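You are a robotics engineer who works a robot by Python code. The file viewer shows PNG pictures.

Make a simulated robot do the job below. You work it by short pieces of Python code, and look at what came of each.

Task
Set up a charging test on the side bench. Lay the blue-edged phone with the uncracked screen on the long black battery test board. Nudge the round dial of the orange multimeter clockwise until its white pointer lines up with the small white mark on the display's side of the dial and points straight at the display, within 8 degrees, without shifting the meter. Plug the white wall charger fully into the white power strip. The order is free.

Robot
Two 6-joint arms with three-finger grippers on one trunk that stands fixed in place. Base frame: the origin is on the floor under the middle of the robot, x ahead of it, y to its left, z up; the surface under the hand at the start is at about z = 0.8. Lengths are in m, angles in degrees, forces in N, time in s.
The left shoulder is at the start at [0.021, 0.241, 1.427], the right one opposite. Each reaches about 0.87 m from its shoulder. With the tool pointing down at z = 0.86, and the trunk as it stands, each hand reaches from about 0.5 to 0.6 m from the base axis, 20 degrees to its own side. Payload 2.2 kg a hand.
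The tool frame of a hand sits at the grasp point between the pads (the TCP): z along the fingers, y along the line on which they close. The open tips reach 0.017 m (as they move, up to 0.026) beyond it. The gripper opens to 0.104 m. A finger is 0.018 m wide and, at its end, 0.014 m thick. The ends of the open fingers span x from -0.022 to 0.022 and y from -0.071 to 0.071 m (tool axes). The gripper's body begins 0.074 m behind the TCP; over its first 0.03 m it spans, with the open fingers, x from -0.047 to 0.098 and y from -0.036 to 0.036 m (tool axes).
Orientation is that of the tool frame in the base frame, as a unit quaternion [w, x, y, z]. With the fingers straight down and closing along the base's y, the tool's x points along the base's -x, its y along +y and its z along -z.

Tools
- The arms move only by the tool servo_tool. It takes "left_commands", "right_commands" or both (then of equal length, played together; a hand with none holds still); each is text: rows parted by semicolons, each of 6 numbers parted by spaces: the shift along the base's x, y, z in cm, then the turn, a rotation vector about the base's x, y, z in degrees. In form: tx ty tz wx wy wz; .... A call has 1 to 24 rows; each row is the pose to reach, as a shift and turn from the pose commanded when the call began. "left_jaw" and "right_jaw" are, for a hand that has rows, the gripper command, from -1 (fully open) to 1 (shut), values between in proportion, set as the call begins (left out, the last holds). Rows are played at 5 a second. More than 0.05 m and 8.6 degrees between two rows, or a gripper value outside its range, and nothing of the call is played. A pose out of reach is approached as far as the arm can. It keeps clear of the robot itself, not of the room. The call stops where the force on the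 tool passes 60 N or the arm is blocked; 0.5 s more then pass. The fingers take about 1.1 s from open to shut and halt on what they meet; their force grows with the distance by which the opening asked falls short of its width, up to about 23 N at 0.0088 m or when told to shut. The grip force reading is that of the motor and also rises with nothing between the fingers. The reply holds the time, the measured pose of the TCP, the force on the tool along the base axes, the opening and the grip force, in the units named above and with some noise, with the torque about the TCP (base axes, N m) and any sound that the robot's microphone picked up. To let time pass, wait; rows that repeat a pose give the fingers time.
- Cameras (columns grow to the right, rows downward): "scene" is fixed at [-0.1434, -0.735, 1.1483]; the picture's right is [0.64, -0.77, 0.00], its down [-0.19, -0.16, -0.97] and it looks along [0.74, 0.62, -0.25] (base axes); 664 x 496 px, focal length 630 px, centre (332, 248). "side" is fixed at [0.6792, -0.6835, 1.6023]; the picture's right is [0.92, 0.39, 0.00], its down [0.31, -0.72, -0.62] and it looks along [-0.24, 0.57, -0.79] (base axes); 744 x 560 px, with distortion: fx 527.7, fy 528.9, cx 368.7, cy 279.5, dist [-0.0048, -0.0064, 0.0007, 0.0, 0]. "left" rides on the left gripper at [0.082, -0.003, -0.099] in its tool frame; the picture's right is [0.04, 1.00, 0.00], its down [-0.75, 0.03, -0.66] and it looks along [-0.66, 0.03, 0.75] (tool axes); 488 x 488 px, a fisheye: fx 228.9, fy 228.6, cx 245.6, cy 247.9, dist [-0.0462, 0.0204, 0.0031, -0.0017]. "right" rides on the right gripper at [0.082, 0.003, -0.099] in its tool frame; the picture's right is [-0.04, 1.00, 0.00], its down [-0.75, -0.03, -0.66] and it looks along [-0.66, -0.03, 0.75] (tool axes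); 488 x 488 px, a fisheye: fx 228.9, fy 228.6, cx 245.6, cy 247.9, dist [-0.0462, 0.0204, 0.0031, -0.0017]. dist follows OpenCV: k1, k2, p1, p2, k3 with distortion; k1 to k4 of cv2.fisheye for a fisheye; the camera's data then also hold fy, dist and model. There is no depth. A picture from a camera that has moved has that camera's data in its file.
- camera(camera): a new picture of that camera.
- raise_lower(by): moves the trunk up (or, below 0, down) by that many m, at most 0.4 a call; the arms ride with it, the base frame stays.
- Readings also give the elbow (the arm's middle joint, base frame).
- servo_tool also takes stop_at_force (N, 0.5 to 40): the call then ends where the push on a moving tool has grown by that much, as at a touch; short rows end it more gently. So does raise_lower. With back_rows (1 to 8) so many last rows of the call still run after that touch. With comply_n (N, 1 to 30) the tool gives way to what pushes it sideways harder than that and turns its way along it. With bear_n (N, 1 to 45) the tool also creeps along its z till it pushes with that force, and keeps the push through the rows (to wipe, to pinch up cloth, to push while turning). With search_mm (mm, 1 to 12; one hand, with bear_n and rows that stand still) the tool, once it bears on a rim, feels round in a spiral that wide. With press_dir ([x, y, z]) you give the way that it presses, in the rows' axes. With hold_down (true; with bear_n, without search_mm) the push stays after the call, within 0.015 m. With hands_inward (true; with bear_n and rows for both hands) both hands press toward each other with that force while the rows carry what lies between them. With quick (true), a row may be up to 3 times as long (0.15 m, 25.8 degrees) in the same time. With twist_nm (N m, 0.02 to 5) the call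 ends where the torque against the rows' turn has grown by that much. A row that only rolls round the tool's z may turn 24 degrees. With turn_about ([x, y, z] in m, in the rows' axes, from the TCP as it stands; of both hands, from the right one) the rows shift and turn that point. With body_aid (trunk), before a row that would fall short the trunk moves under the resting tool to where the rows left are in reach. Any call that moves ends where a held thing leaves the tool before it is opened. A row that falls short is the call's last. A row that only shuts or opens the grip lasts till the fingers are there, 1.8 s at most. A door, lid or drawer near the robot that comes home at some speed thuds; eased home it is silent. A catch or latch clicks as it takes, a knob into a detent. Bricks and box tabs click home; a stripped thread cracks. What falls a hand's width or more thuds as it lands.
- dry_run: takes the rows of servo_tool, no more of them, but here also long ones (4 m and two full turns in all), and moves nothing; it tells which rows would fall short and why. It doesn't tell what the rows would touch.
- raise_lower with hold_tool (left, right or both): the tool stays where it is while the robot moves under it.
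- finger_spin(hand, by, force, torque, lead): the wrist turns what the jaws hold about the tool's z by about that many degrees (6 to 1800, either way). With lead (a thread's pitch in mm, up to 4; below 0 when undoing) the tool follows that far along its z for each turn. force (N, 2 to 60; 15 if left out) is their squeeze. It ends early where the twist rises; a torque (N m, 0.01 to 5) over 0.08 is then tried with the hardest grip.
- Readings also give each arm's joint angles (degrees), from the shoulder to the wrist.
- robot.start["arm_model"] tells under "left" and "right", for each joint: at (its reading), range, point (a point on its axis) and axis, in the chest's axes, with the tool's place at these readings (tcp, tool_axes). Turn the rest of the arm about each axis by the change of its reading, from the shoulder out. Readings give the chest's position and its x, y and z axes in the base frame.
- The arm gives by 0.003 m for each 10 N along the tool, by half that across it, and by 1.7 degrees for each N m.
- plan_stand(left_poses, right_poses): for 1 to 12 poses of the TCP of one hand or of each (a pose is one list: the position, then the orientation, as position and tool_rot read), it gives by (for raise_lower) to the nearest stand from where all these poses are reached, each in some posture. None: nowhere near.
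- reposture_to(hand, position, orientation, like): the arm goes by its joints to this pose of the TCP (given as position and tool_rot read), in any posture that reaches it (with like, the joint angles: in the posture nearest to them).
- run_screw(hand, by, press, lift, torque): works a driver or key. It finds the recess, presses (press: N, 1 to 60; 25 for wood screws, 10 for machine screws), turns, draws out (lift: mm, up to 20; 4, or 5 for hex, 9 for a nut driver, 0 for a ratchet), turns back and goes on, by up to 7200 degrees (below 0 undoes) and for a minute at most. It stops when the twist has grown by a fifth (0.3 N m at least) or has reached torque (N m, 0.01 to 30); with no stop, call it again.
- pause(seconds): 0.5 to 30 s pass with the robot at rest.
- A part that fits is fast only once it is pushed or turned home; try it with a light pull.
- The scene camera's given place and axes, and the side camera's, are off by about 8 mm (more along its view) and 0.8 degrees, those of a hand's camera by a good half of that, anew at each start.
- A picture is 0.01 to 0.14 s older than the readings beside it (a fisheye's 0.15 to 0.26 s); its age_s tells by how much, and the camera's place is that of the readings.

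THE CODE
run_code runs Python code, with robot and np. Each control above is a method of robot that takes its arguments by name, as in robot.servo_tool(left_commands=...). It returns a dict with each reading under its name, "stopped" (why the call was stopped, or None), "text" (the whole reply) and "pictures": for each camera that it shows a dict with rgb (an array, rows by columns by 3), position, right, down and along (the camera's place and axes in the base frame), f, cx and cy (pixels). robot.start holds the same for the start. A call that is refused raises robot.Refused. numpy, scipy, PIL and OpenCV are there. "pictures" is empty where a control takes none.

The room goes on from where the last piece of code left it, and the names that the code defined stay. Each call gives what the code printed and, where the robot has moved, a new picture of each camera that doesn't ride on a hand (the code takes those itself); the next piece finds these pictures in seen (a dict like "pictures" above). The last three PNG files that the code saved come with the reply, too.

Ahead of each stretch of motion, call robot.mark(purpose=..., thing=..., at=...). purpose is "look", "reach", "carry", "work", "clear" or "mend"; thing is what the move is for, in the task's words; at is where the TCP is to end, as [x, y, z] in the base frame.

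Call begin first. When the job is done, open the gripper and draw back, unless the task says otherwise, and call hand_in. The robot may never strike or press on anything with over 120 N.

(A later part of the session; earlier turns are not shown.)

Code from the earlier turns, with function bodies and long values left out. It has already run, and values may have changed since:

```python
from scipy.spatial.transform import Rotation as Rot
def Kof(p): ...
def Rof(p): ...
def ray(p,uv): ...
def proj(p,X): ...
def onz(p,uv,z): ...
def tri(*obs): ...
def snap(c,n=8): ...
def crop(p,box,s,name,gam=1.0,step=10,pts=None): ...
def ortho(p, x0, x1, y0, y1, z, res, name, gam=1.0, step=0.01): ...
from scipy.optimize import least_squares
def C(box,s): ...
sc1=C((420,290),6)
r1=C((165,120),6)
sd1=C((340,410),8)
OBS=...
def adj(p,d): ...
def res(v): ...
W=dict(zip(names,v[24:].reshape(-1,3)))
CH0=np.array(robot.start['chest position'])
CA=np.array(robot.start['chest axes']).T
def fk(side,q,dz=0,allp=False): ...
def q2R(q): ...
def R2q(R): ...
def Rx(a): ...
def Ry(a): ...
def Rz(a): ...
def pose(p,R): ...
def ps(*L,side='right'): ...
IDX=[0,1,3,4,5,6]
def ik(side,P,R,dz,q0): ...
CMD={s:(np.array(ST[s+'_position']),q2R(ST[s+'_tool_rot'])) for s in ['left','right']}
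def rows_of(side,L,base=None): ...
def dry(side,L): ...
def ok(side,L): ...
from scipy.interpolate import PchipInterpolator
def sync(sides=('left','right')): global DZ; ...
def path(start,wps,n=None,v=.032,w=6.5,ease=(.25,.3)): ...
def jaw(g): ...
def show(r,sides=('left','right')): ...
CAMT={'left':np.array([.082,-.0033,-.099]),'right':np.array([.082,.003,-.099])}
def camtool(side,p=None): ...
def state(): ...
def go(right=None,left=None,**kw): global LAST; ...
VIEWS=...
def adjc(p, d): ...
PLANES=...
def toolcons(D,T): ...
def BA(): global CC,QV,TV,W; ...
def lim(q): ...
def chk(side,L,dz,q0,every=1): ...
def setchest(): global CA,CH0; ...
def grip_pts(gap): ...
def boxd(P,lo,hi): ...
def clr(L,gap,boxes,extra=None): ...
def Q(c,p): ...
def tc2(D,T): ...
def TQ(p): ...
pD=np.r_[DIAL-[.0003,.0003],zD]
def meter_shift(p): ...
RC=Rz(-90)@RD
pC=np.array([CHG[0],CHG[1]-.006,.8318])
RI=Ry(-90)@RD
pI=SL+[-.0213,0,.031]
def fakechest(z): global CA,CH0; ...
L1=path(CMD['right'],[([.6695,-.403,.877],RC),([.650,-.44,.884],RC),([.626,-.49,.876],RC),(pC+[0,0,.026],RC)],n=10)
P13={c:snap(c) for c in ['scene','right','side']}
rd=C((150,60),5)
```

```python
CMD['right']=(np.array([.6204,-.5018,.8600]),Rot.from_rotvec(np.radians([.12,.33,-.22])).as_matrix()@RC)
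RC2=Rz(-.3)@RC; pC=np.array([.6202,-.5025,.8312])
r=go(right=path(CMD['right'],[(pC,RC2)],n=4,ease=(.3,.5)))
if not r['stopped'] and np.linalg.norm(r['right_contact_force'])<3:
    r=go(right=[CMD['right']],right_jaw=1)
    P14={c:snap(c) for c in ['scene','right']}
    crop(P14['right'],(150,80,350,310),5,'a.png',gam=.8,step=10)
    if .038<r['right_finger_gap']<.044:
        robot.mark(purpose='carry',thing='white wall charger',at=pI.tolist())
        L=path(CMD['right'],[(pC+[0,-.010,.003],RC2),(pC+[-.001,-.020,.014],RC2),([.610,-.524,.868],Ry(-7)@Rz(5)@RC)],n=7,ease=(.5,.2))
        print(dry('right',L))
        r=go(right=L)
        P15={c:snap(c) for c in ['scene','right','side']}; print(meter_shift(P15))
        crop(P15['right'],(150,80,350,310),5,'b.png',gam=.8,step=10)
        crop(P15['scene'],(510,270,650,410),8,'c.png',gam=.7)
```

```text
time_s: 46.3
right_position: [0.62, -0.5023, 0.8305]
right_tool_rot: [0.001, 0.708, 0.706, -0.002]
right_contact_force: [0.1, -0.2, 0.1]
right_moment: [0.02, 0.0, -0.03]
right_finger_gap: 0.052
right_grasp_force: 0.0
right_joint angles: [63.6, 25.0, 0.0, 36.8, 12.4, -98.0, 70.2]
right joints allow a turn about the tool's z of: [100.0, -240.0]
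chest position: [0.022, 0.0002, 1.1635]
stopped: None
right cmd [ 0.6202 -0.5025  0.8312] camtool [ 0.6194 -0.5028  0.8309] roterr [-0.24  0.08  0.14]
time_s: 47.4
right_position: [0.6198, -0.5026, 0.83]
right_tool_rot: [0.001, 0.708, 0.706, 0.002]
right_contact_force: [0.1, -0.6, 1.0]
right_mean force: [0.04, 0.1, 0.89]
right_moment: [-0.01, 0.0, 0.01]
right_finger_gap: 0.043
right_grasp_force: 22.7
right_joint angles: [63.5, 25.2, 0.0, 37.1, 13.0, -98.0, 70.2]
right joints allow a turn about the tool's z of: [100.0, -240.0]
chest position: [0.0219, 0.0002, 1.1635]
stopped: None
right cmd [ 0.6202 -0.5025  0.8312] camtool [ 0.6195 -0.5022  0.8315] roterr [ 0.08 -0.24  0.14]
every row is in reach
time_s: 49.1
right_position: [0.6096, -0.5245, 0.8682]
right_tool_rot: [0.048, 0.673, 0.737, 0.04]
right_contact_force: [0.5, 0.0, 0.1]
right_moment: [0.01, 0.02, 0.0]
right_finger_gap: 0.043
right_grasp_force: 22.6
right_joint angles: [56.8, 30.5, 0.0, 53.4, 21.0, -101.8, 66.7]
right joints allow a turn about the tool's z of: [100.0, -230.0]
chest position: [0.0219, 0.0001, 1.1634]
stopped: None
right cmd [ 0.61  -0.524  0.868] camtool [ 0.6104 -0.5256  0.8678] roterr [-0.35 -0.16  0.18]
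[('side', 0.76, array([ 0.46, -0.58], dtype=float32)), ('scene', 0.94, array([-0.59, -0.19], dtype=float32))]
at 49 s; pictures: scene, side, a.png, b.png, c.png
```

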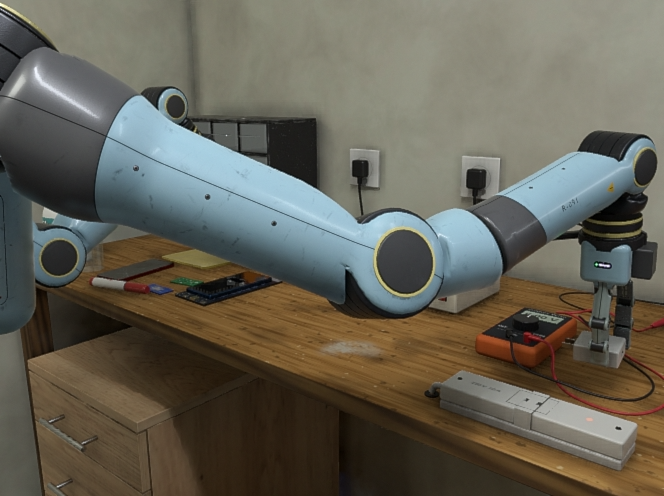

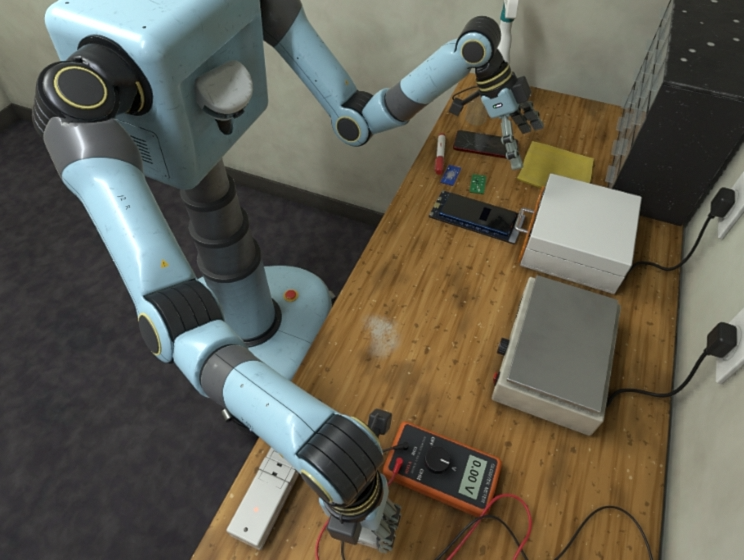

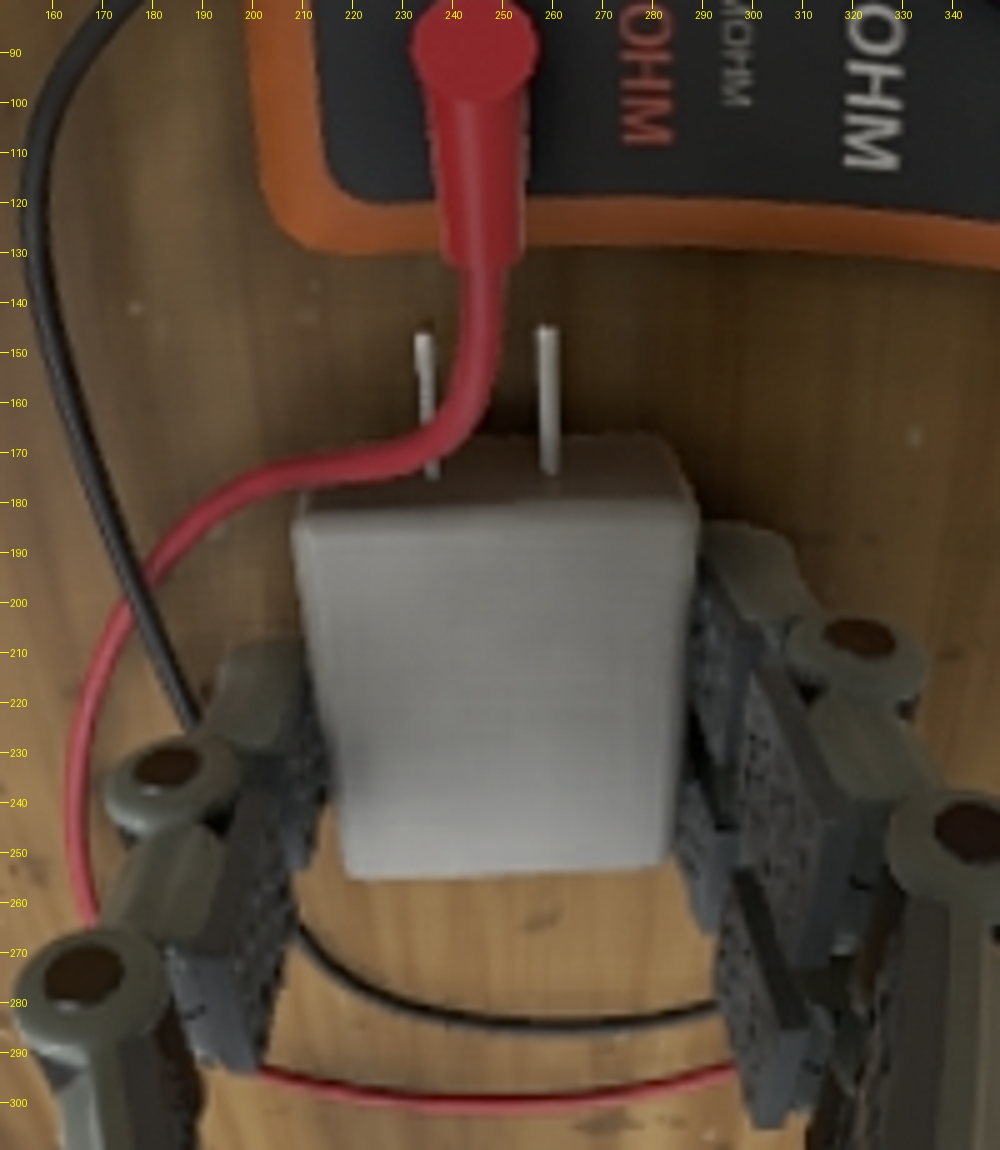

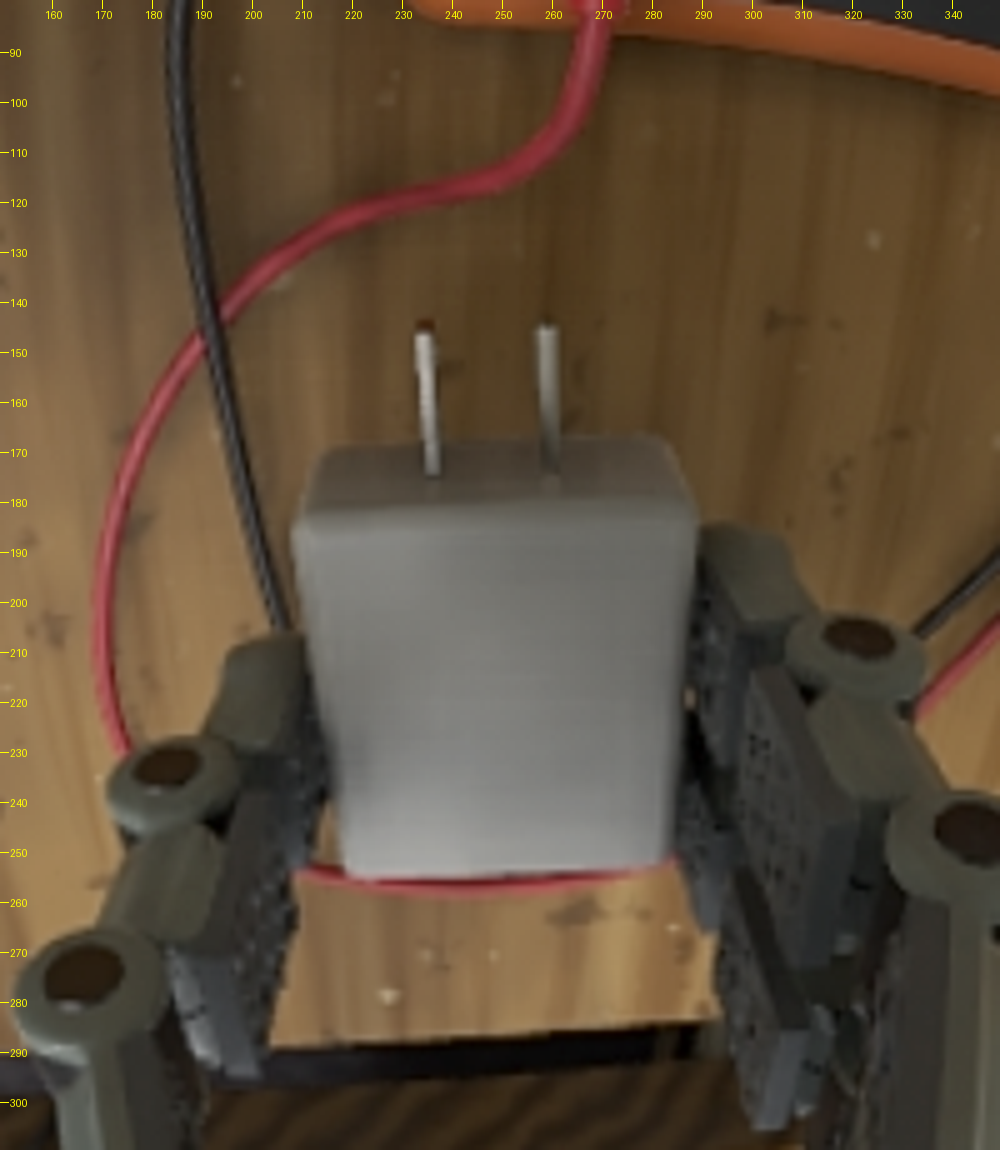

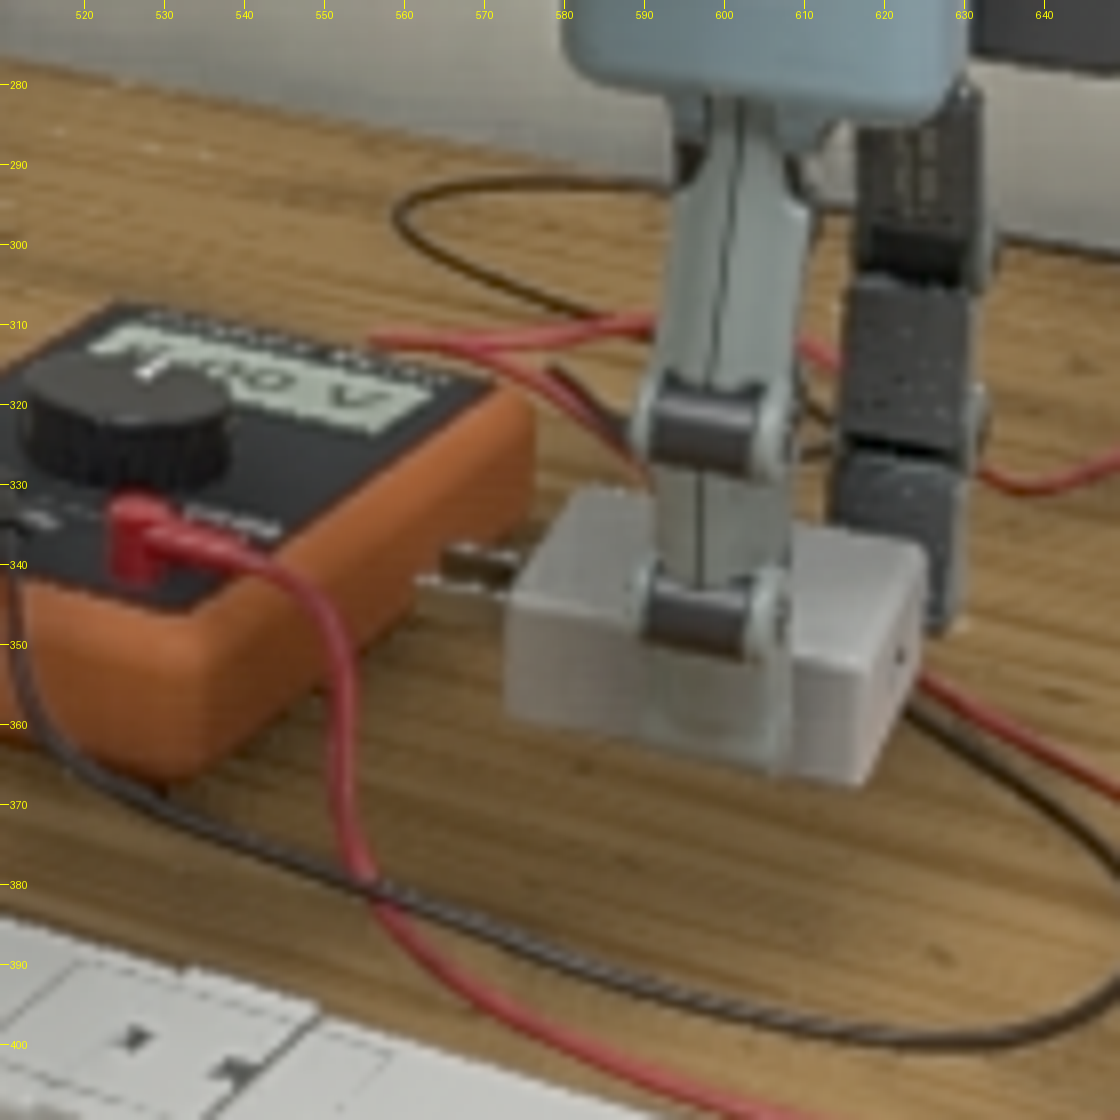

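```python
r=robot.raise_lower(by=.11); LAST=r; print(r['text']); setchest(); s=sync()
print(CMD['right'])
q0=np.array(LAST['right_joint angles'])
PRT=np.array([.0488,0,.0212])
pI=np.array([.4595,-.5003,.831])-RI@[.0313,0,.0212]
pHov=pI+[0,0,.06]
q1,e=ik('right',pHov,RI,0,[-28,50,0,95,60,25,-12]); print(q1,e)
def jpath(q0,q1,n,pa,pb,ease=(.2,.3)):
    t=np.linspace(0,1,400); vel=np.minimum(1,np.minimum((t+1e-6)/ease[0],(1-t+1e-6)/ease[1])); c=np.cumsum(vel); c=(c-c[0])/(c[-1]-c[0])
    a=fk('right',q0); dp=pa[0]-a[0]; dr=Rot.from_matrix(pa[1]@a[1].T).as_rotvec(); L=[]
    for s in np.interp(np.arange(1,n+1)/n,t,c):
        p,R=fk('right',q0+(q1-q0)*s); L.append((p+dp*(1-s),Rot.from_rotvec(dr*(1-s)).as_matrix()@R))
    return L
L=jpath(q0,q1,22,CMD['right'],None)
prev=CMD['right']
for p,R in L:
    G=np.r_[grip_pts(.043),[[.049,0,.021],[.105,0,-.1]]]@R.T+p
    print(p.round(3),'step %.3f %.1f'%(np.linalg.norm(p-prev[0]),np.degrees(Rot.from_matrix(R@prev[1].T).magnitude())),'cam',(p+R@CAMT['right']).round(3),'clear %.3f %.3f'%(boxd(G,[.40,-.67,.76],[1,.6,.8]),boxd(G,[.435,-.6,.8],[.484,-.4,.832]))); prev=(p,R)
print(dry('right',L+[(pI+[0,0,.03],RI),(pI,RI)]))
```

```text
time_s: 51.1
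left_position: [0.6309, 0.2102, 1.0694]
left_tool_rot: [0.295, 0.003, 0.956, 0.0]
left_contact_force: [0.1, -0.2, -0.3]
left_moment: [-0.03, 0.02, -0.02]
left_finger_gap: 0.104
left_grasp_force: 0.0
left_joint angles: [42.4, -5.2, 0.0, 96.5, -5.2, -103.0, -0.9]
left_elbow: [0.273, 0.2083, 1.0327]
right_position: [0.6094, -0.5245, 0.976]
right_tool_rot: [0.047, 0.674, 0.736, 0.043]
right_contact_force: [0.1, 0.0, -0.9]
right_moment: [0.05, 0.01, -0.04]
right_finger_gap: 0.043
right_grasp_force: 22.6
right_joint angles: [56.9, 29.3, 0.0, 47.9, 19.4, -99.1, 65.4]
right_elbow: [0.2925, -0.4087, 1.1276]
trunk travel left (down, up): [-0.466, 0.276]
chest position: [0.0087, -0.0004, 1.2736]
chest axes: [[0.9995, 0.0, -0.0302], [0.0, 1.0, 0.0003], [0.0302, -0.0003, 0.9995]]
(array([ 0.6088, -0.5245,  0.9758]), array([[-0.0871,  0.9881,  0.1271],
       [ 0.9961,  0.0878, -0.0001],
       [-0.0112,  0.1266, -0.9919]]))
[-28.7307  52.0118   0.      98.1151  64.9171  26.1632 -14.637 ] 3.3009290668900586e-14
[ 0.609 -0.526  0.973] step 0.004 0.9 cam [ 0.591 -0.444  1.07 ] clear 0.143 0.147
[ 0.611 -0.531  0.963] step 0.011 2.7 cam [ 0.587 -0.448  1.058] clear 0.133 0.141
[ 0.614 -0.538  0.949] step 0.016 4.6 cam [ 0.58  -0.454  1.04 ] clear 0.117 0.133
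[ 0.616 -0.548  0.931] step 0.020 6.4 cam [ 0.57  -0.462  1.015] clear 0.098 0.123
[ 0.617 -0.558  0.913] step 0.021 7.9 cam [ 0.556 -0.472  0.987] clear 0.077 0.113
[ 0.616 -0.566  0.898] step 0.017 8.0 cam [ 0.542 -0.481  0.961] clear 0.061 0.093
[ 0.613 -0.571  0.887] step 0.013 8.0 cam [ 0.527 -0.489  0.936] clear 0.049 0.066
[ 0.608 -0.574  0.878] step 0.010 8.0 cam [ 0.512 -0.497  0.915] clear 0.038 0.041
[ 0.601 -0.575  0.873] step 0.009 7.9 cam [ 0.496 -0.503  0.896] clear 0.030 0.021
[ 0.592 -0.572  0.87 ] step 0.010 7.7 cam [ 0.481 -0.508  0.88 ] clear 0.025 0.006
[ 0.581 -0.568  0.87 ] step 0.012 7.5 cam [ 0.466 -0.512  0.866] clear 0.022 0.000
[ 0.568 -0.562  0.872] step 0.014 7.2 cam [ 0.45  -0.514  0.855] clear 0.017 0.000
[ 0.554 -0.553  0.876] step 0.017 6.9 cam [ 0.435 -0.515  0.847] clear 0.011 0.000
[ 0.537 -0.544  0.881] step 0.020 6.5 cam [ 0.419 -0.514  0.841] clear 0.009 0.000
[ 0.519 -0.534  0.888] step 0.022 6.1 cam [ 0.403 -0.512  0.837] clear 0.008 0.009
[ 0.499 -0.524  0.896] step 0.023 5.6 cam [ 0.387 -0.509  0.835] clear 0.010 0.025
[ 0.481 -0.516  0.903] step 0.021 4.4 cam [ 0.373 -0.506  0.835] clear 0.014 0.024
[ 0.466 -0.51   0.91 ] step 0.018 3.4 cam [ 0.361 -0.503  0.837] clear 0.023 0.028
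[ 0.454 -0.505  0.915] step 0.014 2.5 cam [ 0.352 -0.5    0.838] clear 0.031 0.033
[ 0.445 -0.503  0.919] step 0.010 1.7 cam [ 0.345 -0.499  0.839] clear 0.038 0.038
[ 0.44  -0.501  0.922] step 0.006 1.0 cam [ 0.341 -0.498  0.84 ] clear 0.042 0.040
[ 0.438 -0.5    0.922] step 0.002 0.3 cam [ 0.339 -0.497  0.84 ] clear 0.043 0.041
every row is in reach
at 51 s; pictures: scene, side
```

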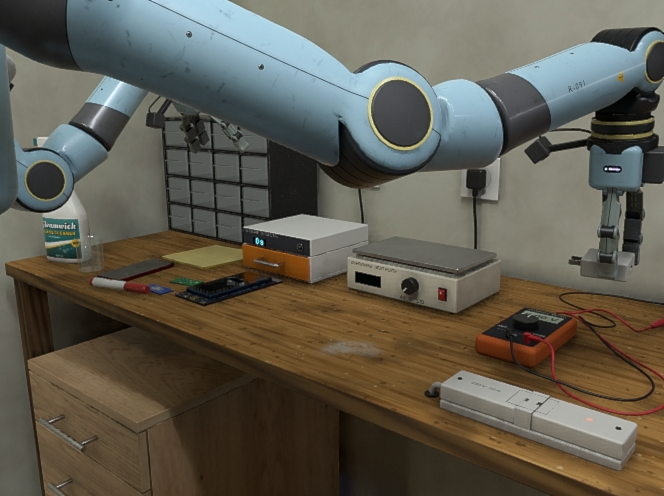

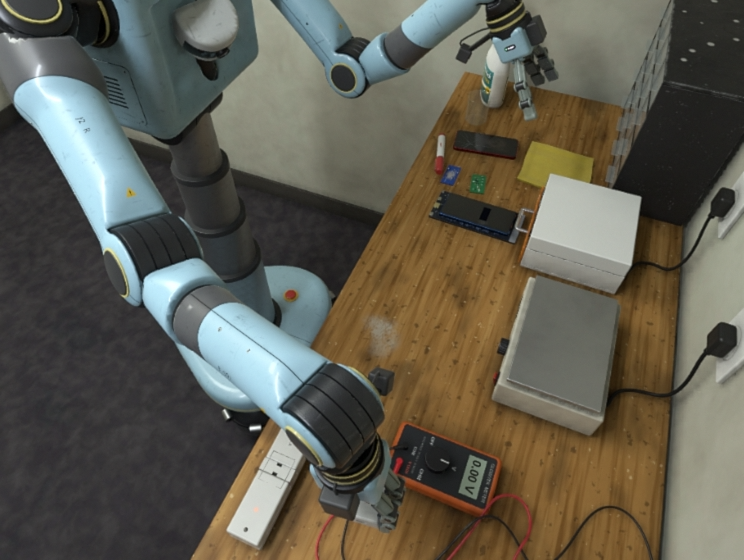

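```python
pHov=pI+[0,0,.072]
q1,e=ik('right',pHov,RI,0,q1); print(q1,e)
def wpath(n,ease=(.2,.25)):
    t=np.linspace(0,1,400); vel=np.minimum(1,np.minimum((t+1e-6)/ease[0],(1-t+1e-6)/ease[1])); c=np.cumsum(vel); c=(c-c[0])/(c[-1]-c[0])
    pa=CMD['right']; a=fk('right',q0); dp=pa[0]-a[0]; dr=Rot.from_matrix(pa[1]@a[1].T).as_rotvec(); L=[];Qs=[]; q=q0.copy()
    for s in np.interp(np.arange(1,n+1)/n,t,c):
        P=a[0]+(pHov-a[0])*s; q[4:]=(q0+(q1-q0)*s)[4:]
        P[0]+=.015*np.sin(np.pi*s); P[1]+=.012*np.sin(np.pi*s)
        def f(x):
            qq=q.copy(); qq[[0,1,3]]=x; return (fk('right',qq)[0]-P)*100
        S=least_squares(f,q[[0,1,3]]); q[[0,1,3]]=S.x
        p,R=fk('right',q); L.append((p+dp*(1-s),Rot.from_rotvec(dr*(1-s)).as_matrix()@R)); Qs.append(q.copy())
    return L,Qs
L,Qs=wpath(24)
prev=CMD['right']
cube=np.array([[x,y,z] for x in(.068,.114) for y in(-.018,.022) for z in(-.135,-.088)])
for (p,R),q in zip(L,Qs):
    G=np.r_[grip_pts(.043)[:-4],[[.049,0,.021]],cube]@R.T+p
    print(p.round(3),q[IDX].round(0),'step %.3f %.1f'%(np.linalg.norm(p-prev[0]),np.degrees(Rot.from_matrix(R@prev[1].T).magnitude())),'clear %.3f %.3f'%(boxd(G,[.40,-.67,.76],[1,.6,.8]),boxd(G,[.435,-.6,.8],[.484,-.4,.832]))); prev=(p,R)
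print(dry('right',L)); print(dry('right',L[2:]+[(pI+[0,0,.03],RI),(pI,RI)]))
```

```text
[-30.3545  54.8824   0.     100.2775  71.0408  27.3347 -18.5542] 5.89091145184017e-14
[ 0.608 -0.524  0.976] [ 53.  30.  55.  20. -98.  65.] step 0.001 4.6 clear 0.145 0.148
[ 0.606 -0.523  0.975] [ 47.  31.  64.  21. -96.  63.] step 0.002 7.1 clear 0.142 0.146
[ 0.602 -0.521  0.974] [ 41.  32.  72.  22. -93.  61.] step 0.004 8.1 clear 0.139 0.143
[ 0.598 -0.519  0.972] [ 35.  34.  79.  24. -88.  58.] step 0.006 9.1 clear 0.136 0.139
[ 0.591 -0.516  0.97 ] [ 29.  37.  86.  27. -81.  54.] step 0.007 9.9 clear 0.131 0.136
[ 0.584 -0.513  0.968] [ 23.  39.  90.  29. -74.  49.] step 0.008 9.3 clear 0.126 0.130
[ 0.577 -0.51   0.965] [ 18.  42.  94.  32. -68.  45.] step 0.008 8.5 clear 0.121 0.121
[ 0.569 -0.507  0.963] [ 13.  45.  96.  35. -61.  40.] step 0.008 7.8 clear 0.117 0.112
[ 0.562 -0.505  0.961] [  9.  48.  98.  38. -54.  35.] step 0.009 7.3 clear 0.113 0.101
[ 0.553 -0.503  0.959] [  5.  51.  99.  41. -47.  31.] step 0.009 6.8 clear 0.109 0.092
[ 0.545 -0.501  0.957] [  0.  54. 100.  43. -40.  26.] step 0.009 6.3 clear 0.105 0.086
[ 0.536 -0.5    0.954] [ -4.  57. 101.  46. -34.  22.] step 0.009 5.9 clear 0.102 0.081
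[ 0.526 -0.499  0.952] [ -8.  60. 101.  49. -27.  17.] step 0.010 5.5 clear 0.098 0.076
[ 0.516 -0.498  0.95 ] [-12.  63. 101.  52. -20.  13.] step 0.010 5.2 clear 0.092 0.070
[ 0.506 -0.498  0.948] [-16.  66. 101.  54. -13.   8.] step 0.011 4.8 clear 0.087 0.065
[ 0.495 -0.498  0.945] [-21.  68. 101.  57.  -6.   4.] step 0.011 4.5 clear 0.083 0.061
[ 0.484 -0.498  0.943] [-25.  70. 101.  60.   0.  -1.] step 0.011 4.1 clear 0.080 0.058
[ 0.473 -0.498  0.941] [-29.  72. 101.  63.   7.  -5.] step 0.011 3.7 clear 0.077 0.056
[ 0.462 -0.499  0.939] [-32.  72. 101.  65.  13.  -9.] step 0.011 3.5 clear 0.073 0.055
[ 0.454 -0.499  0.937] [-33.  68. 101.  67.  18. -13.] step 0.009 5.9 clear 0.067 0.053
[ 0.447 -0.5    0.936] [-32.  63. 100.  69.  22. -15.] step 0.007 7.1 clear 0.060 0.053
[ 0.442 -0.5    0.935] [-31.  58. 100.  70.  25. -17.] step 0.005 5.6 clear 0.057 0.053
[ 0.439 -0.5    0.934] [-31.  56. 100.  71.  27. -18.] step 0.003 3.4 clear 0.054 0.053
[ 0.438 -0.5    0.934] [-30.  55. 100.  71.  27. -19.] step 0.001 1.1 clear 0.054 0.053
every row is in reach
every row is in reach
at 51 s; pictures: scene, side
```

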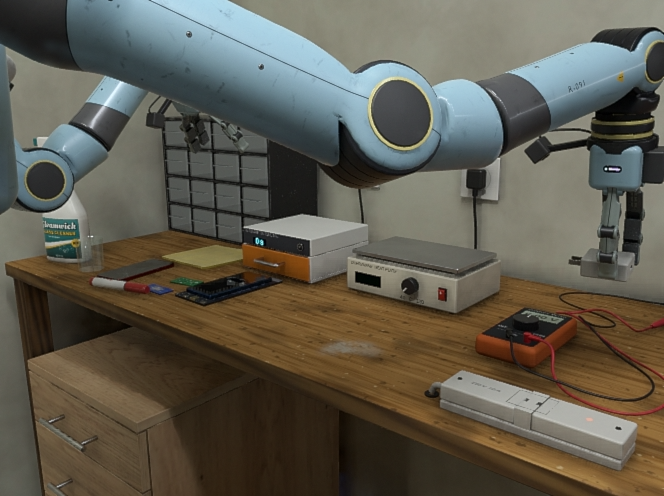

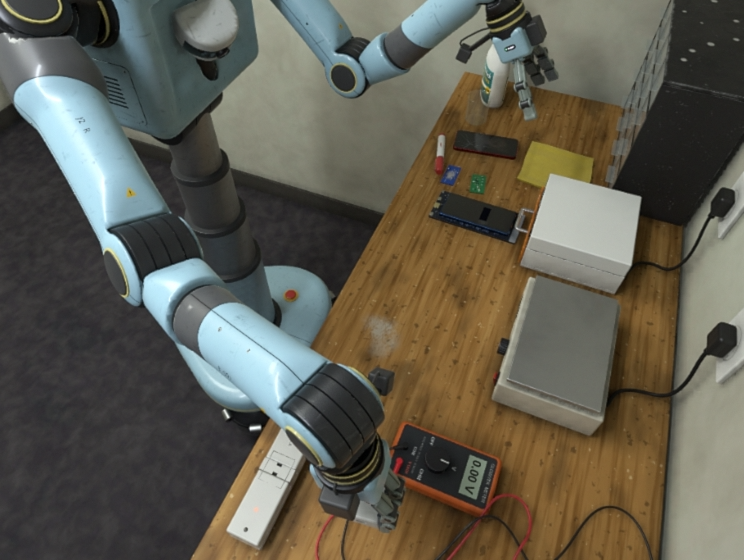

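```python
ss=np.linspace(0,1,15); a0=fk('right',q0)
def qat(s,k):
    w=np.zeros(7); w[IDX]=s+k*np.sin(np.pi*s)/np.pi; return q0+(q1-q0)*w
def f(k):
    r=[]
    for s in ss:
        p=fk('right',qat(s,k))[0]; d=(pHov-a0[0]); d/=np.linalg.norm(d); e=p-a0[0]; r+=list((e-d*(e@d))*100)
    return np.r_[r,k*2.0]
k=least_squares(f,np.zeros(6),bounds=(-1,1)).x; print(k)
u=np.linspace(0,1,300); F=[fk('right',qat(s,k)) for s in u]
ds=[max(np.linalg.norm(b[0]-a[0])/.022,np.degrees(Rot.from_matrix(b[1]@a[1].T).magnitude())/7) for a,b in zip(F,F[1:])]; A=np.r_[0,np.cumsum(ds)]
t=np.linspace(0,1,400); vel=np.minimum(1,np.minimum((t+1e-6)/.12,(1-t+1e-6)/.22)); c=np.cumsum(vel); c=(c-c[0])/(c[-1]-c[0]); n=24
pa=CMD['right']; dp=pa[0]-a0[0]; dr=Rot.from_matrix(pa[1]@a0[1].T).as_rotvec(); L=[]; prev=pa; mc=1; ms=0
for s in np.interp(np.interp(np.arange(1,n+1)/n,t,c)*A[-1],A,u):
    q=qat(s,k); p,R=fk('right',q); p=p+dp*(1-s); R=Rot.from_rotvec(dr*(1-s)).as_matrix()@R; L.append((p,R))
    G=np.r_[grip_pts(.043)[:-4],[[.049,0,.021]],cube]@R.T+p; cl=min(boxd(G,[.40,-.67,.76],[1,.6,.8]),boxd(G,[.435,-.6,.8],[.484,-.4,.832])); mc=min(mc,cl)
    st=np.degrees(Rot.from_matrix(R@prev[1].T).magnitude()); ms=max(ms,st)
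    print(p.round(3),q[IDX].round(0),'step %.3f %.1f clear %.3f'%(np.linalg.norm(p-prev[0]),st,cl)); prev=(p,R)
a=dry('right',L); b=dry('right',L[2:]+[(pI+[0,0,.03],RI),(pI,RI)]); print(a,b,mc,ms)
if a.startswith('every') and b.startswith('every') and mc>.04 and ms<8.5:
    r=go(right=L)
    P16={c:snap(c) for c in ['scene','right','side']}
    crop(P16['right'],(70,20,430,300),4,'a.png',gam=.8,step=20)
    crop(P16['scene'],(430,270,650,480),5,'b.png',gam=.7)
    crop(P16['side'],(190,380,350,555),6,'c.png',gam=.8)
```

```text
[-0.4892 -0.381   0.0384  0.1464 -0.1321 -0.0003]
[ 0.612 -0.525  0.976] [ 57.  29.  48.  20. -98.  65.] step 0.003 1.4 clear 0.146
[ 0.619 -0.527  0.975] [ 55.  30.  50.  21. -95.  63.] step 0.008 4.0 clear 0.144
[ 0.631 -0.53   0.976] [ 54.  31.  52.  24. -91.  59.] step 0.012 6.6 clear 0.142
[ 0.644 -0.532  0.978] [ 51.  31.  55.  27. -85.  55.] step 0.013 7.6 clear 0.142
[ 0.656 -0.533  0.981] [ 49.  32.  57.  30. -80.  51.] step 0.012 7.6 clear 0.143
[ 0.665 -0.534  0.985] [ 46.  33.  60.  32. -74.  47.] step 0.010 7.6 clear 0.146
[ 0.672 -0.534  0.989] [ 43.  34.  63.  35. -68.  42.] step 0.008 7.6 clear 0.150
[ 0.676 -0.534  0.993] [ 40.  35.  66.  38. -62.  38.] step 0.005 7.6 clear 0.153
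[ 0.676 -0.534  0.995] [ 36.  36.  69.  41. -56.  33.] step 0.002 7.6 clear 0.156
[ 0.673 -0.533  0.996] [ 32.  38.  72.  45. -49.  28.] step 0.004 7.6 clear 0.144
[ 0.664 -0.532  0.994] [ 27.  39.  75.  48. -41.  23.] step 0.009 7.6 clear 0.124
[ 0.649 -0.53   0.989] [ 21.  41.  78.  51. -33.  18.] step 0.015 7.6 clear 0.101
[ 0.629 -0.527  0.982] [ 14.  43.  82.  54. -24.  12.] step 0.022 7.4 clear 0.076
[ 0.606 -0.524  0.974] [  8.  44.  85.  57. -16.   7.] step 0.024 6.0 clear 0.054
[ 0.584 -0.521  0.966] [ 2. 46. 87. 59. -9.  3.] step 0.024 4.9 clear 0.038
[ 0.562 -0.518  0.959] [-3. 48. 90. 62. -3. -1.] step 0.024 4.2 clear 0.026
[ 0.539 -0.514  0.953] [-9. 49. 92. 63.  3. -4.] step 0.024 3.7 clear 0.016
[ 0.516 -0.511  0.947] [-14.  50.  94.  65.   9.  -8.] step 0.024 3.3 clear 0.017
[ 0.493 -0.508  0.942] [-19.  52.  96.  67.  14. -11.] step 0.024 2.9 clear 0.032
[ 0.473 -0.505  0.939] [-23.  53.  97.  69.  19. -14.] step 0.020 2.3 clear 0.032
[ 0.458 -0.503  0.937] [-26.  54.  99.  70.  23. -16.] step 0.016 1.7 clear 0.040
[ 0.447 -0.501  0.935] [-29.  54. 100.  70.  25. -17.] step 0.011 1.1 clear 0.047
[ 0.44  -0.501  0.935] [-30.  55. 100.  71.  27. -18.] step 0.007 0.7 clear 0.052
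[ 0.438 -0.5    0.934] [-30.  55. 100.  71.  27. -19.] step 0.002 0.2 clear 0.053
right hand would fall short: row 17 (row 17: the arm can't take that pose from this posture; short by 0.012 m and 2.0 degrees; another posture of the arm reaches the last pose; with body_aid the robot looks for a place from which the rows are in reach) every row is in reach 0.015506403142385383 7.595249201461926
at 51 s; pictures: scene, side
```

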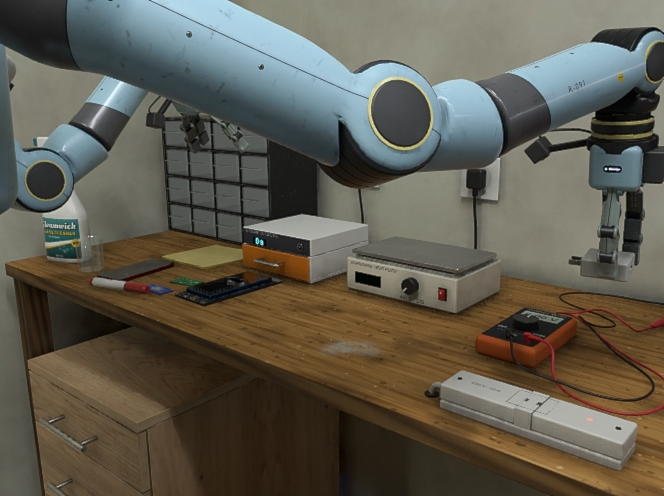

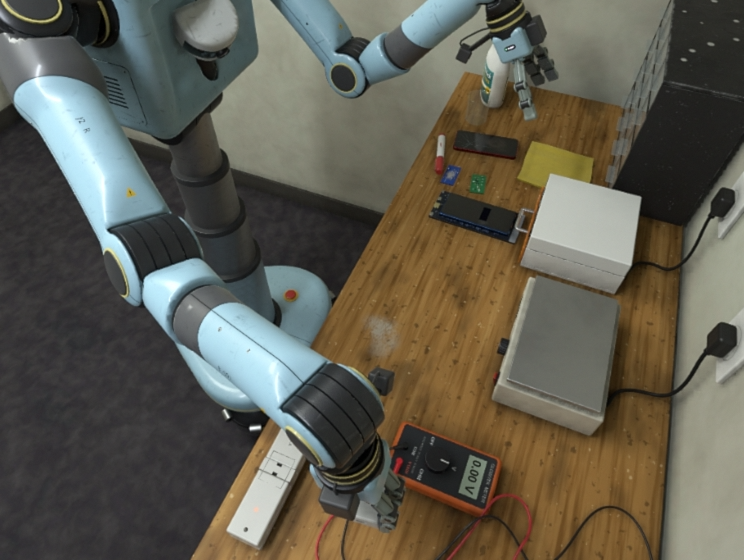

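```python
u=np.linspace(0,1,81); q=q0.copy(); QQ=[]
for s in u:
    P=a0[0]+(pHov-a0[0])*s+np.array([.022,.022,0])*np.sin(np.pi*s); q[4:]=(q0+(q1-q0)*s)[4:]
    def f(x):
        qq=q.copy(); qq[[0,1,3]]=x; return (fk('right',qq)[0]-P)*100
    q[[0,1,3]]=least_squares(f,q[[0,1,3]]).x; QQ.append(q.copy())
fq=PchipInterpolator(u,QQ); F=[fk('right',q) for q in QQ]
ds=[max(np.linalg.norm(b[0]-a[0])/.015,np.degrees(Rot.from_matrix(b[1]@a[1].T).magnitude())/7) for a,b in zip(F,F[1:])]; A=np.r_[0,np.cumsum(ds)]
t=np.linspace(0,1,400); vel=np.minimum(1,np.minimum((t+1e-6)/.1,(1-t+1e-6)/.18)); c=np.cumsum(vel); c=(c-c[0])/(c[-1]-c[0]); n=24
L=[]; prev=pa; mc=1; ms=0
for s in np.interp(np.interp(np.arange(1,n+1)/n,t,c)*A[-1],A,u):
    q=fq(s); p,R=fk('right',q); p=p+dp*(1-s); R=Rot.from_rotvec(dr*(1-s)).as_matrix()@R; L.append((p,R))
    G=np.r_[grip_pts(.043)[:-4],[[.049,0,.021]],cube]@R.T+p; cl=min(boxd(G,[.40,-.67,.76],[1,.6,.8]),boxd(G,[.435,-.6,.8],[.484,-.4,.832])); mc=min(mc,cl)
    st=np.degrees(Rot.from_matrix(R@prev[1].T).magnitude()); ms=max(ms,st)
    print(p.round(3),q[IDX].round(0),'step %.3f %.1f clear %.3f'%(np.linalg.norm(p-prev[0]),st,cl)); prev=(p,R)
a=dry('right',L); b=dry('right',L[2:]+[(pI+[0,0,.03],RI),(pI,RI)]); print(a,b,mc,ms)
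if a.startswith('every') and b.startswith('every') and mc>.04 and ms<8.5:
    r=go(right=L)
    P16={c:snap(c) for c in ['scene','right','side']}
    crop(P16['right'],(70,20,430,300),4,'a.png',gam=.8,step=20)
    crop(P16['scene'],(430,270,650,480),5,'b.png',gam=.7)
    crop(P16['side'],(190,380,350,555),6,'c.png',gam=.8)
```

```text
[ 0.609 -0.525  0.976] [ 55.  29.  51.  20. -99.  65.] step 0.000 1.8 clear 0.146
[ 0.608 -0.524  0.975] [ 51.  30.  57.  20. -98.  65.] step 0.001 4.6 clear 0.144
[ 0.606 -0.522  0.975] [ 46.  31.  65.  21. -96.  63.] step 0.003 6.6 clear 0.142
[ 0.603 -0.52   0.974] [ 41.  32.  72.  22. -92.  61.] step 0.004 7.1 clear 0.139
[ 0.6   -0.517  0.972] [ 37.  33.  78.  24. -89.  58.] step 0.004 7.1 clear 0.137
[ 0.597 -0.514  0.971] [ 32.  35.  83.  25. -84.  55.] step 0.005 7.1 clear 0.134
[ 0.592 -0.51   0.969] [ 28.  37.  87.  27. -79.  52.] step 0.006 7.1 clear 0.130
[ 0.588 -0.507  0.968] [ 23.  39.  90.  30. -74.  49.] step 0.006 7.1 clear 0.126
[ 0.582 -0.503  0.966] [ 19.  41.  93.  32. -68.  45.] step 0.007 7.1 clear 0.122
[ 0.576 -0.5    0.964] [ 15.  43.  95.  35. -62.  41.] step 0.007 7.1 clear 0.114
[ 0.569 -0.497  0.961] [ 11.  46.  97.  37. -55.  36.] step 0.008 7.1 clear 0.102
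[ 0.561 -0.494  0.959] [  6.  49.  99.  40. -48.  32.] step 0.009 7.1 clear 0.091
[ 0.551 -0.491  0.957] [  2.  52. 100.  43. -40.  26.] step 0.010 7.1 clear 0.081
[ 0.54  -0.49   0.954] [ -3.  55. 100.  47. -32.  21.] step 0.012 7.1 clear 0.074
[ 0.526 -0.489  0.951] [ -9.  59. 101.  51. -22.  15.] step 0.014 7.1 clear 0.069
[ 0.511 -0.489  0.948] [-15.  62. 101.  55. -13.   8.] step 0.015 6.4 clear 0.067
[ 0.497 -0.491  0.945] [-20.  65. 101.  58.  -4.   2.] step 0.015 5.4 clear 0.061
[ 0.482 -0.493  0.942] [-25.  67. 101.  62.   4.  -3.] step 0.015 4.6 clear 0.057
[ 0.467 -0.495  0.939] [-29.  67. 101.  65.  12.  -8.] step 0.015 4.2 clear 0.055
[ 0.454 -0.497  0.937] [-31.  64. 100.  68.  19. -13.] step 0.014 6.3 clear 0.053
[ 0.446 -0.499  0.936] [-31.  60. 100.  69.  23. -16.] step 0.008 5.7 clear 0.053
[ 0.442 -0.5    0.935] [-31.  57. 100.  70.  26. -17.] step 0.005 4.1 clear 0.053
[ 0.439 -0.5    0.934] [-30.  55. 100.  71.  27. -18.] step 0.003 2.4 clear 0.053
[ 0.438 -0.5    0.934] [-30.  55. 100.  71.  27. -19.] step 0.001 0.8 clear 0.053
right hand would fall short: row 18 (row 18: the arm can't take that pose from this posture; short by 0.008 m and 2.0 degrees; another posture of the arm reaches the last pose; with body_aid the robot looks for a place from which the rows are in reach) right hand would fall short: row 16 (row 16: the arm can't take that pose from this posture; short by 0.007 m and 2.0 degrees; another posture of the arm reaches the last pose; with body_aid the robot looks for a place from which the rows are in reach) 0.05317602181386505 7.1081979487966995
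at 51 s; pictures: scene, side
```

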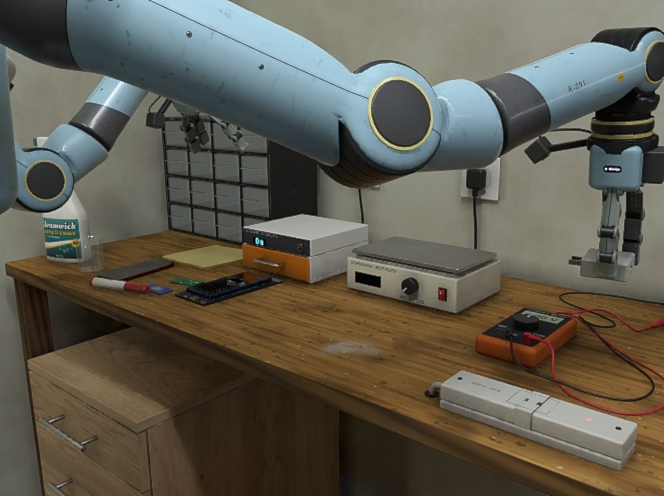

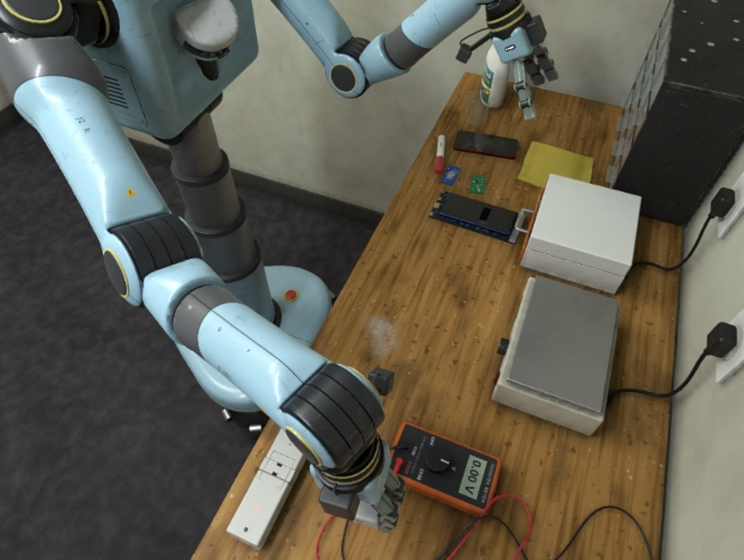

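```python
SS=np.interp(np.interp(np.arange(1,n+1)/n,t,c)*A[-1],A,u); s0=np.interp(0,np.array(QQ)[:,5],u)
qs=fq(s0); Ra=fk('right',qs)[1]; qb=qs.copy(); qb[5]+=1; ax6=Rot.from_matrix(fk('right',qb)[1]@Ra.T).as_rotvec(); ax6/=np.linalg.norm(ax6)
nrm=np.cross(ax6,Ra[:,2])
def tuned(e):
    out=[]
    for s,(p,R) in zip(SS,L):
        w=np.interp(s,[0,s0-.3,s0-.1,s0+.08,1],[0,0,1,1,0]); R2=Rot.from_rotvec(nrm*np.radians(e*w)).as_matrix()@R
        out.append((p+.212*(R2[:,2]-R[:,2]),R2))
    return out
for e in np.arange(-3,3.1,.5):
    print(e,dry('right',tuned(e)[2:]+[(pI+[0,0,.03],RI),(pI,RI)])[:150])
```

```text
-3.0 right hand would fall short: row 16, 17, 18, 19, 20, 21, 24 (row 16: the arm can't take that pose from this posture; short by 0.012 m and 4.0 degrees;
-2.5 right hand would fall short: row 16, 17, 18, 19, 20, 21, 24 (row 16: the arm can't take that pose from this posture; short by 0.012 m and 4.0 degrees;
-2.0 right hand would fall short: row 16, 17, 18, 19, 20, 21, 22, 23, 24 (row 16: the arm can't take that pose from this posture; short by 0.011 m and 3.0 
-1.5 right hand would fall short: row 16, 17, 18, 19, 20, 21, 22, 23, 24 (row 16: the arm can't take that pose from this posture; short by 0.011 m and 3.0 
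-1.0 right hand would fall short: row 16, 17, 18, 19, 20, 21, 22, 23, 24 (row 16: the arm can't take that pose from this posture; short by 0.011 m and 3.0 
-0.5 right hand would fall short: row 16, 17, 18, 19, 20, 21, 22, 23, 24 (row 16: the arm can't take that pose from this posture; short by 0.01 m and 3.0 d
0.0 right hand would fall short: row 16 (row 16: the arm can't take that pose from this posture; short by 0.007 m and 2.0 degrees; another posture of the 
0.5 every row is in reach
1.0 every row is in reach
1.5 right hand would fall short: row 16 (row 16: the arm can't take that pose from this posture; short by 0.01 m and 3.0 degrees; another posture of the a
2.0 right hand would fall short: row 16, 17, 18, 19 (row 16: the arm can't take that pose from this posture; short by 0.011 m and 3.0 degrees; another pos
2.5 right hand would fall short: row 16, 17, 18, 19, 20, 21, 22, 23, 24 (row 16: the arm can't take that pose from this posture; short by 0.012 m and 4.0 
3.0 right hand would fall short: row 16, 17, 18, 19, 20, 21, 22, 23, 24 (row 16: the arm can't take that pose from this posture; short by 0.012 m and 4.0
at 51 s; pictures: scene, side
```

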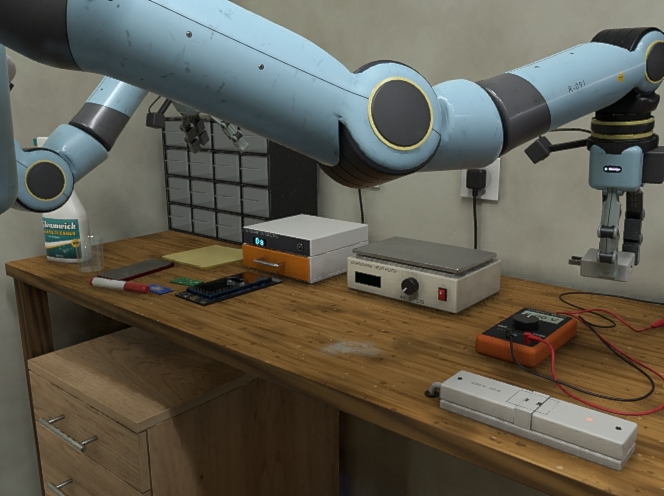

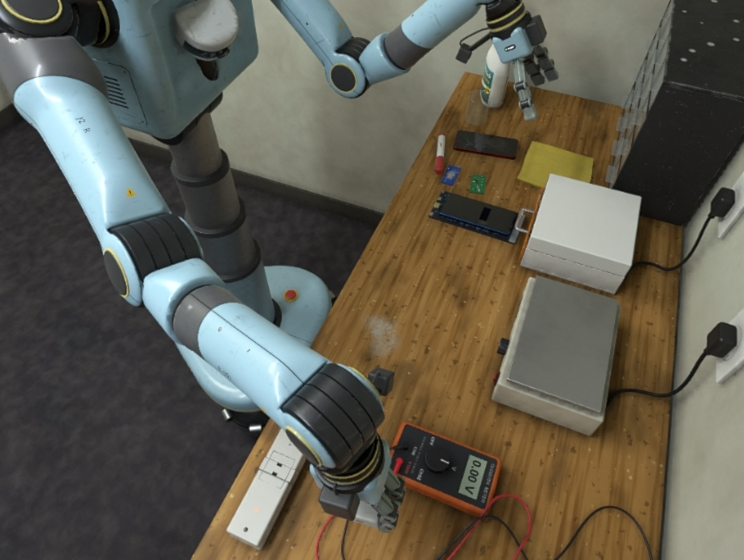

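```python
Lt=tuned(.75); a=dry('right',Lt); print(a)
if a.startswith('every'):
    r=go(right=Lt)
    P16={c:snap(c) for c in ['scene','right','side']}
    crop(P16['right'],(70,20,430,300),4,'a.png',gam=.8,step=20)
    crop(P16['scene'],(430,270,650,480),5,'b.png',gam=.7)
    crop(P16['side'],(190,380,350,555),6,'c.png',gam=.8)
```

```text
every row is in reach
time_s: 56.2
right_position: [0.4391, -0.501, 0.9352]
right_tool_rot: [0.707, 0.003, 0.708, -0.001]
right_contact_force: [-0.4, -0.9, 0.2]
right_moment: [-0.02, 0.06, -0.05]
right_finger_gap: 0.043
right_grasp_force: 22.3
right_joint angles: [-30.3, 55.1, 0.0, 100.5, 72.2, 27.3, -19.4]
right joints allow a turn about the tool's z of: [190.0, -150.0]
chest position: [0.0083, -0.0005, 1.2741]
stopped: None
right cmd [ 0.4383 -0.5003  0.9343] camtool [ 0.4386 -0.5012  0.9343] roterr [ 0.16  0.08 -0.32]
at 56 s; pictures: scene, side, a.png, b.png, c.png
```

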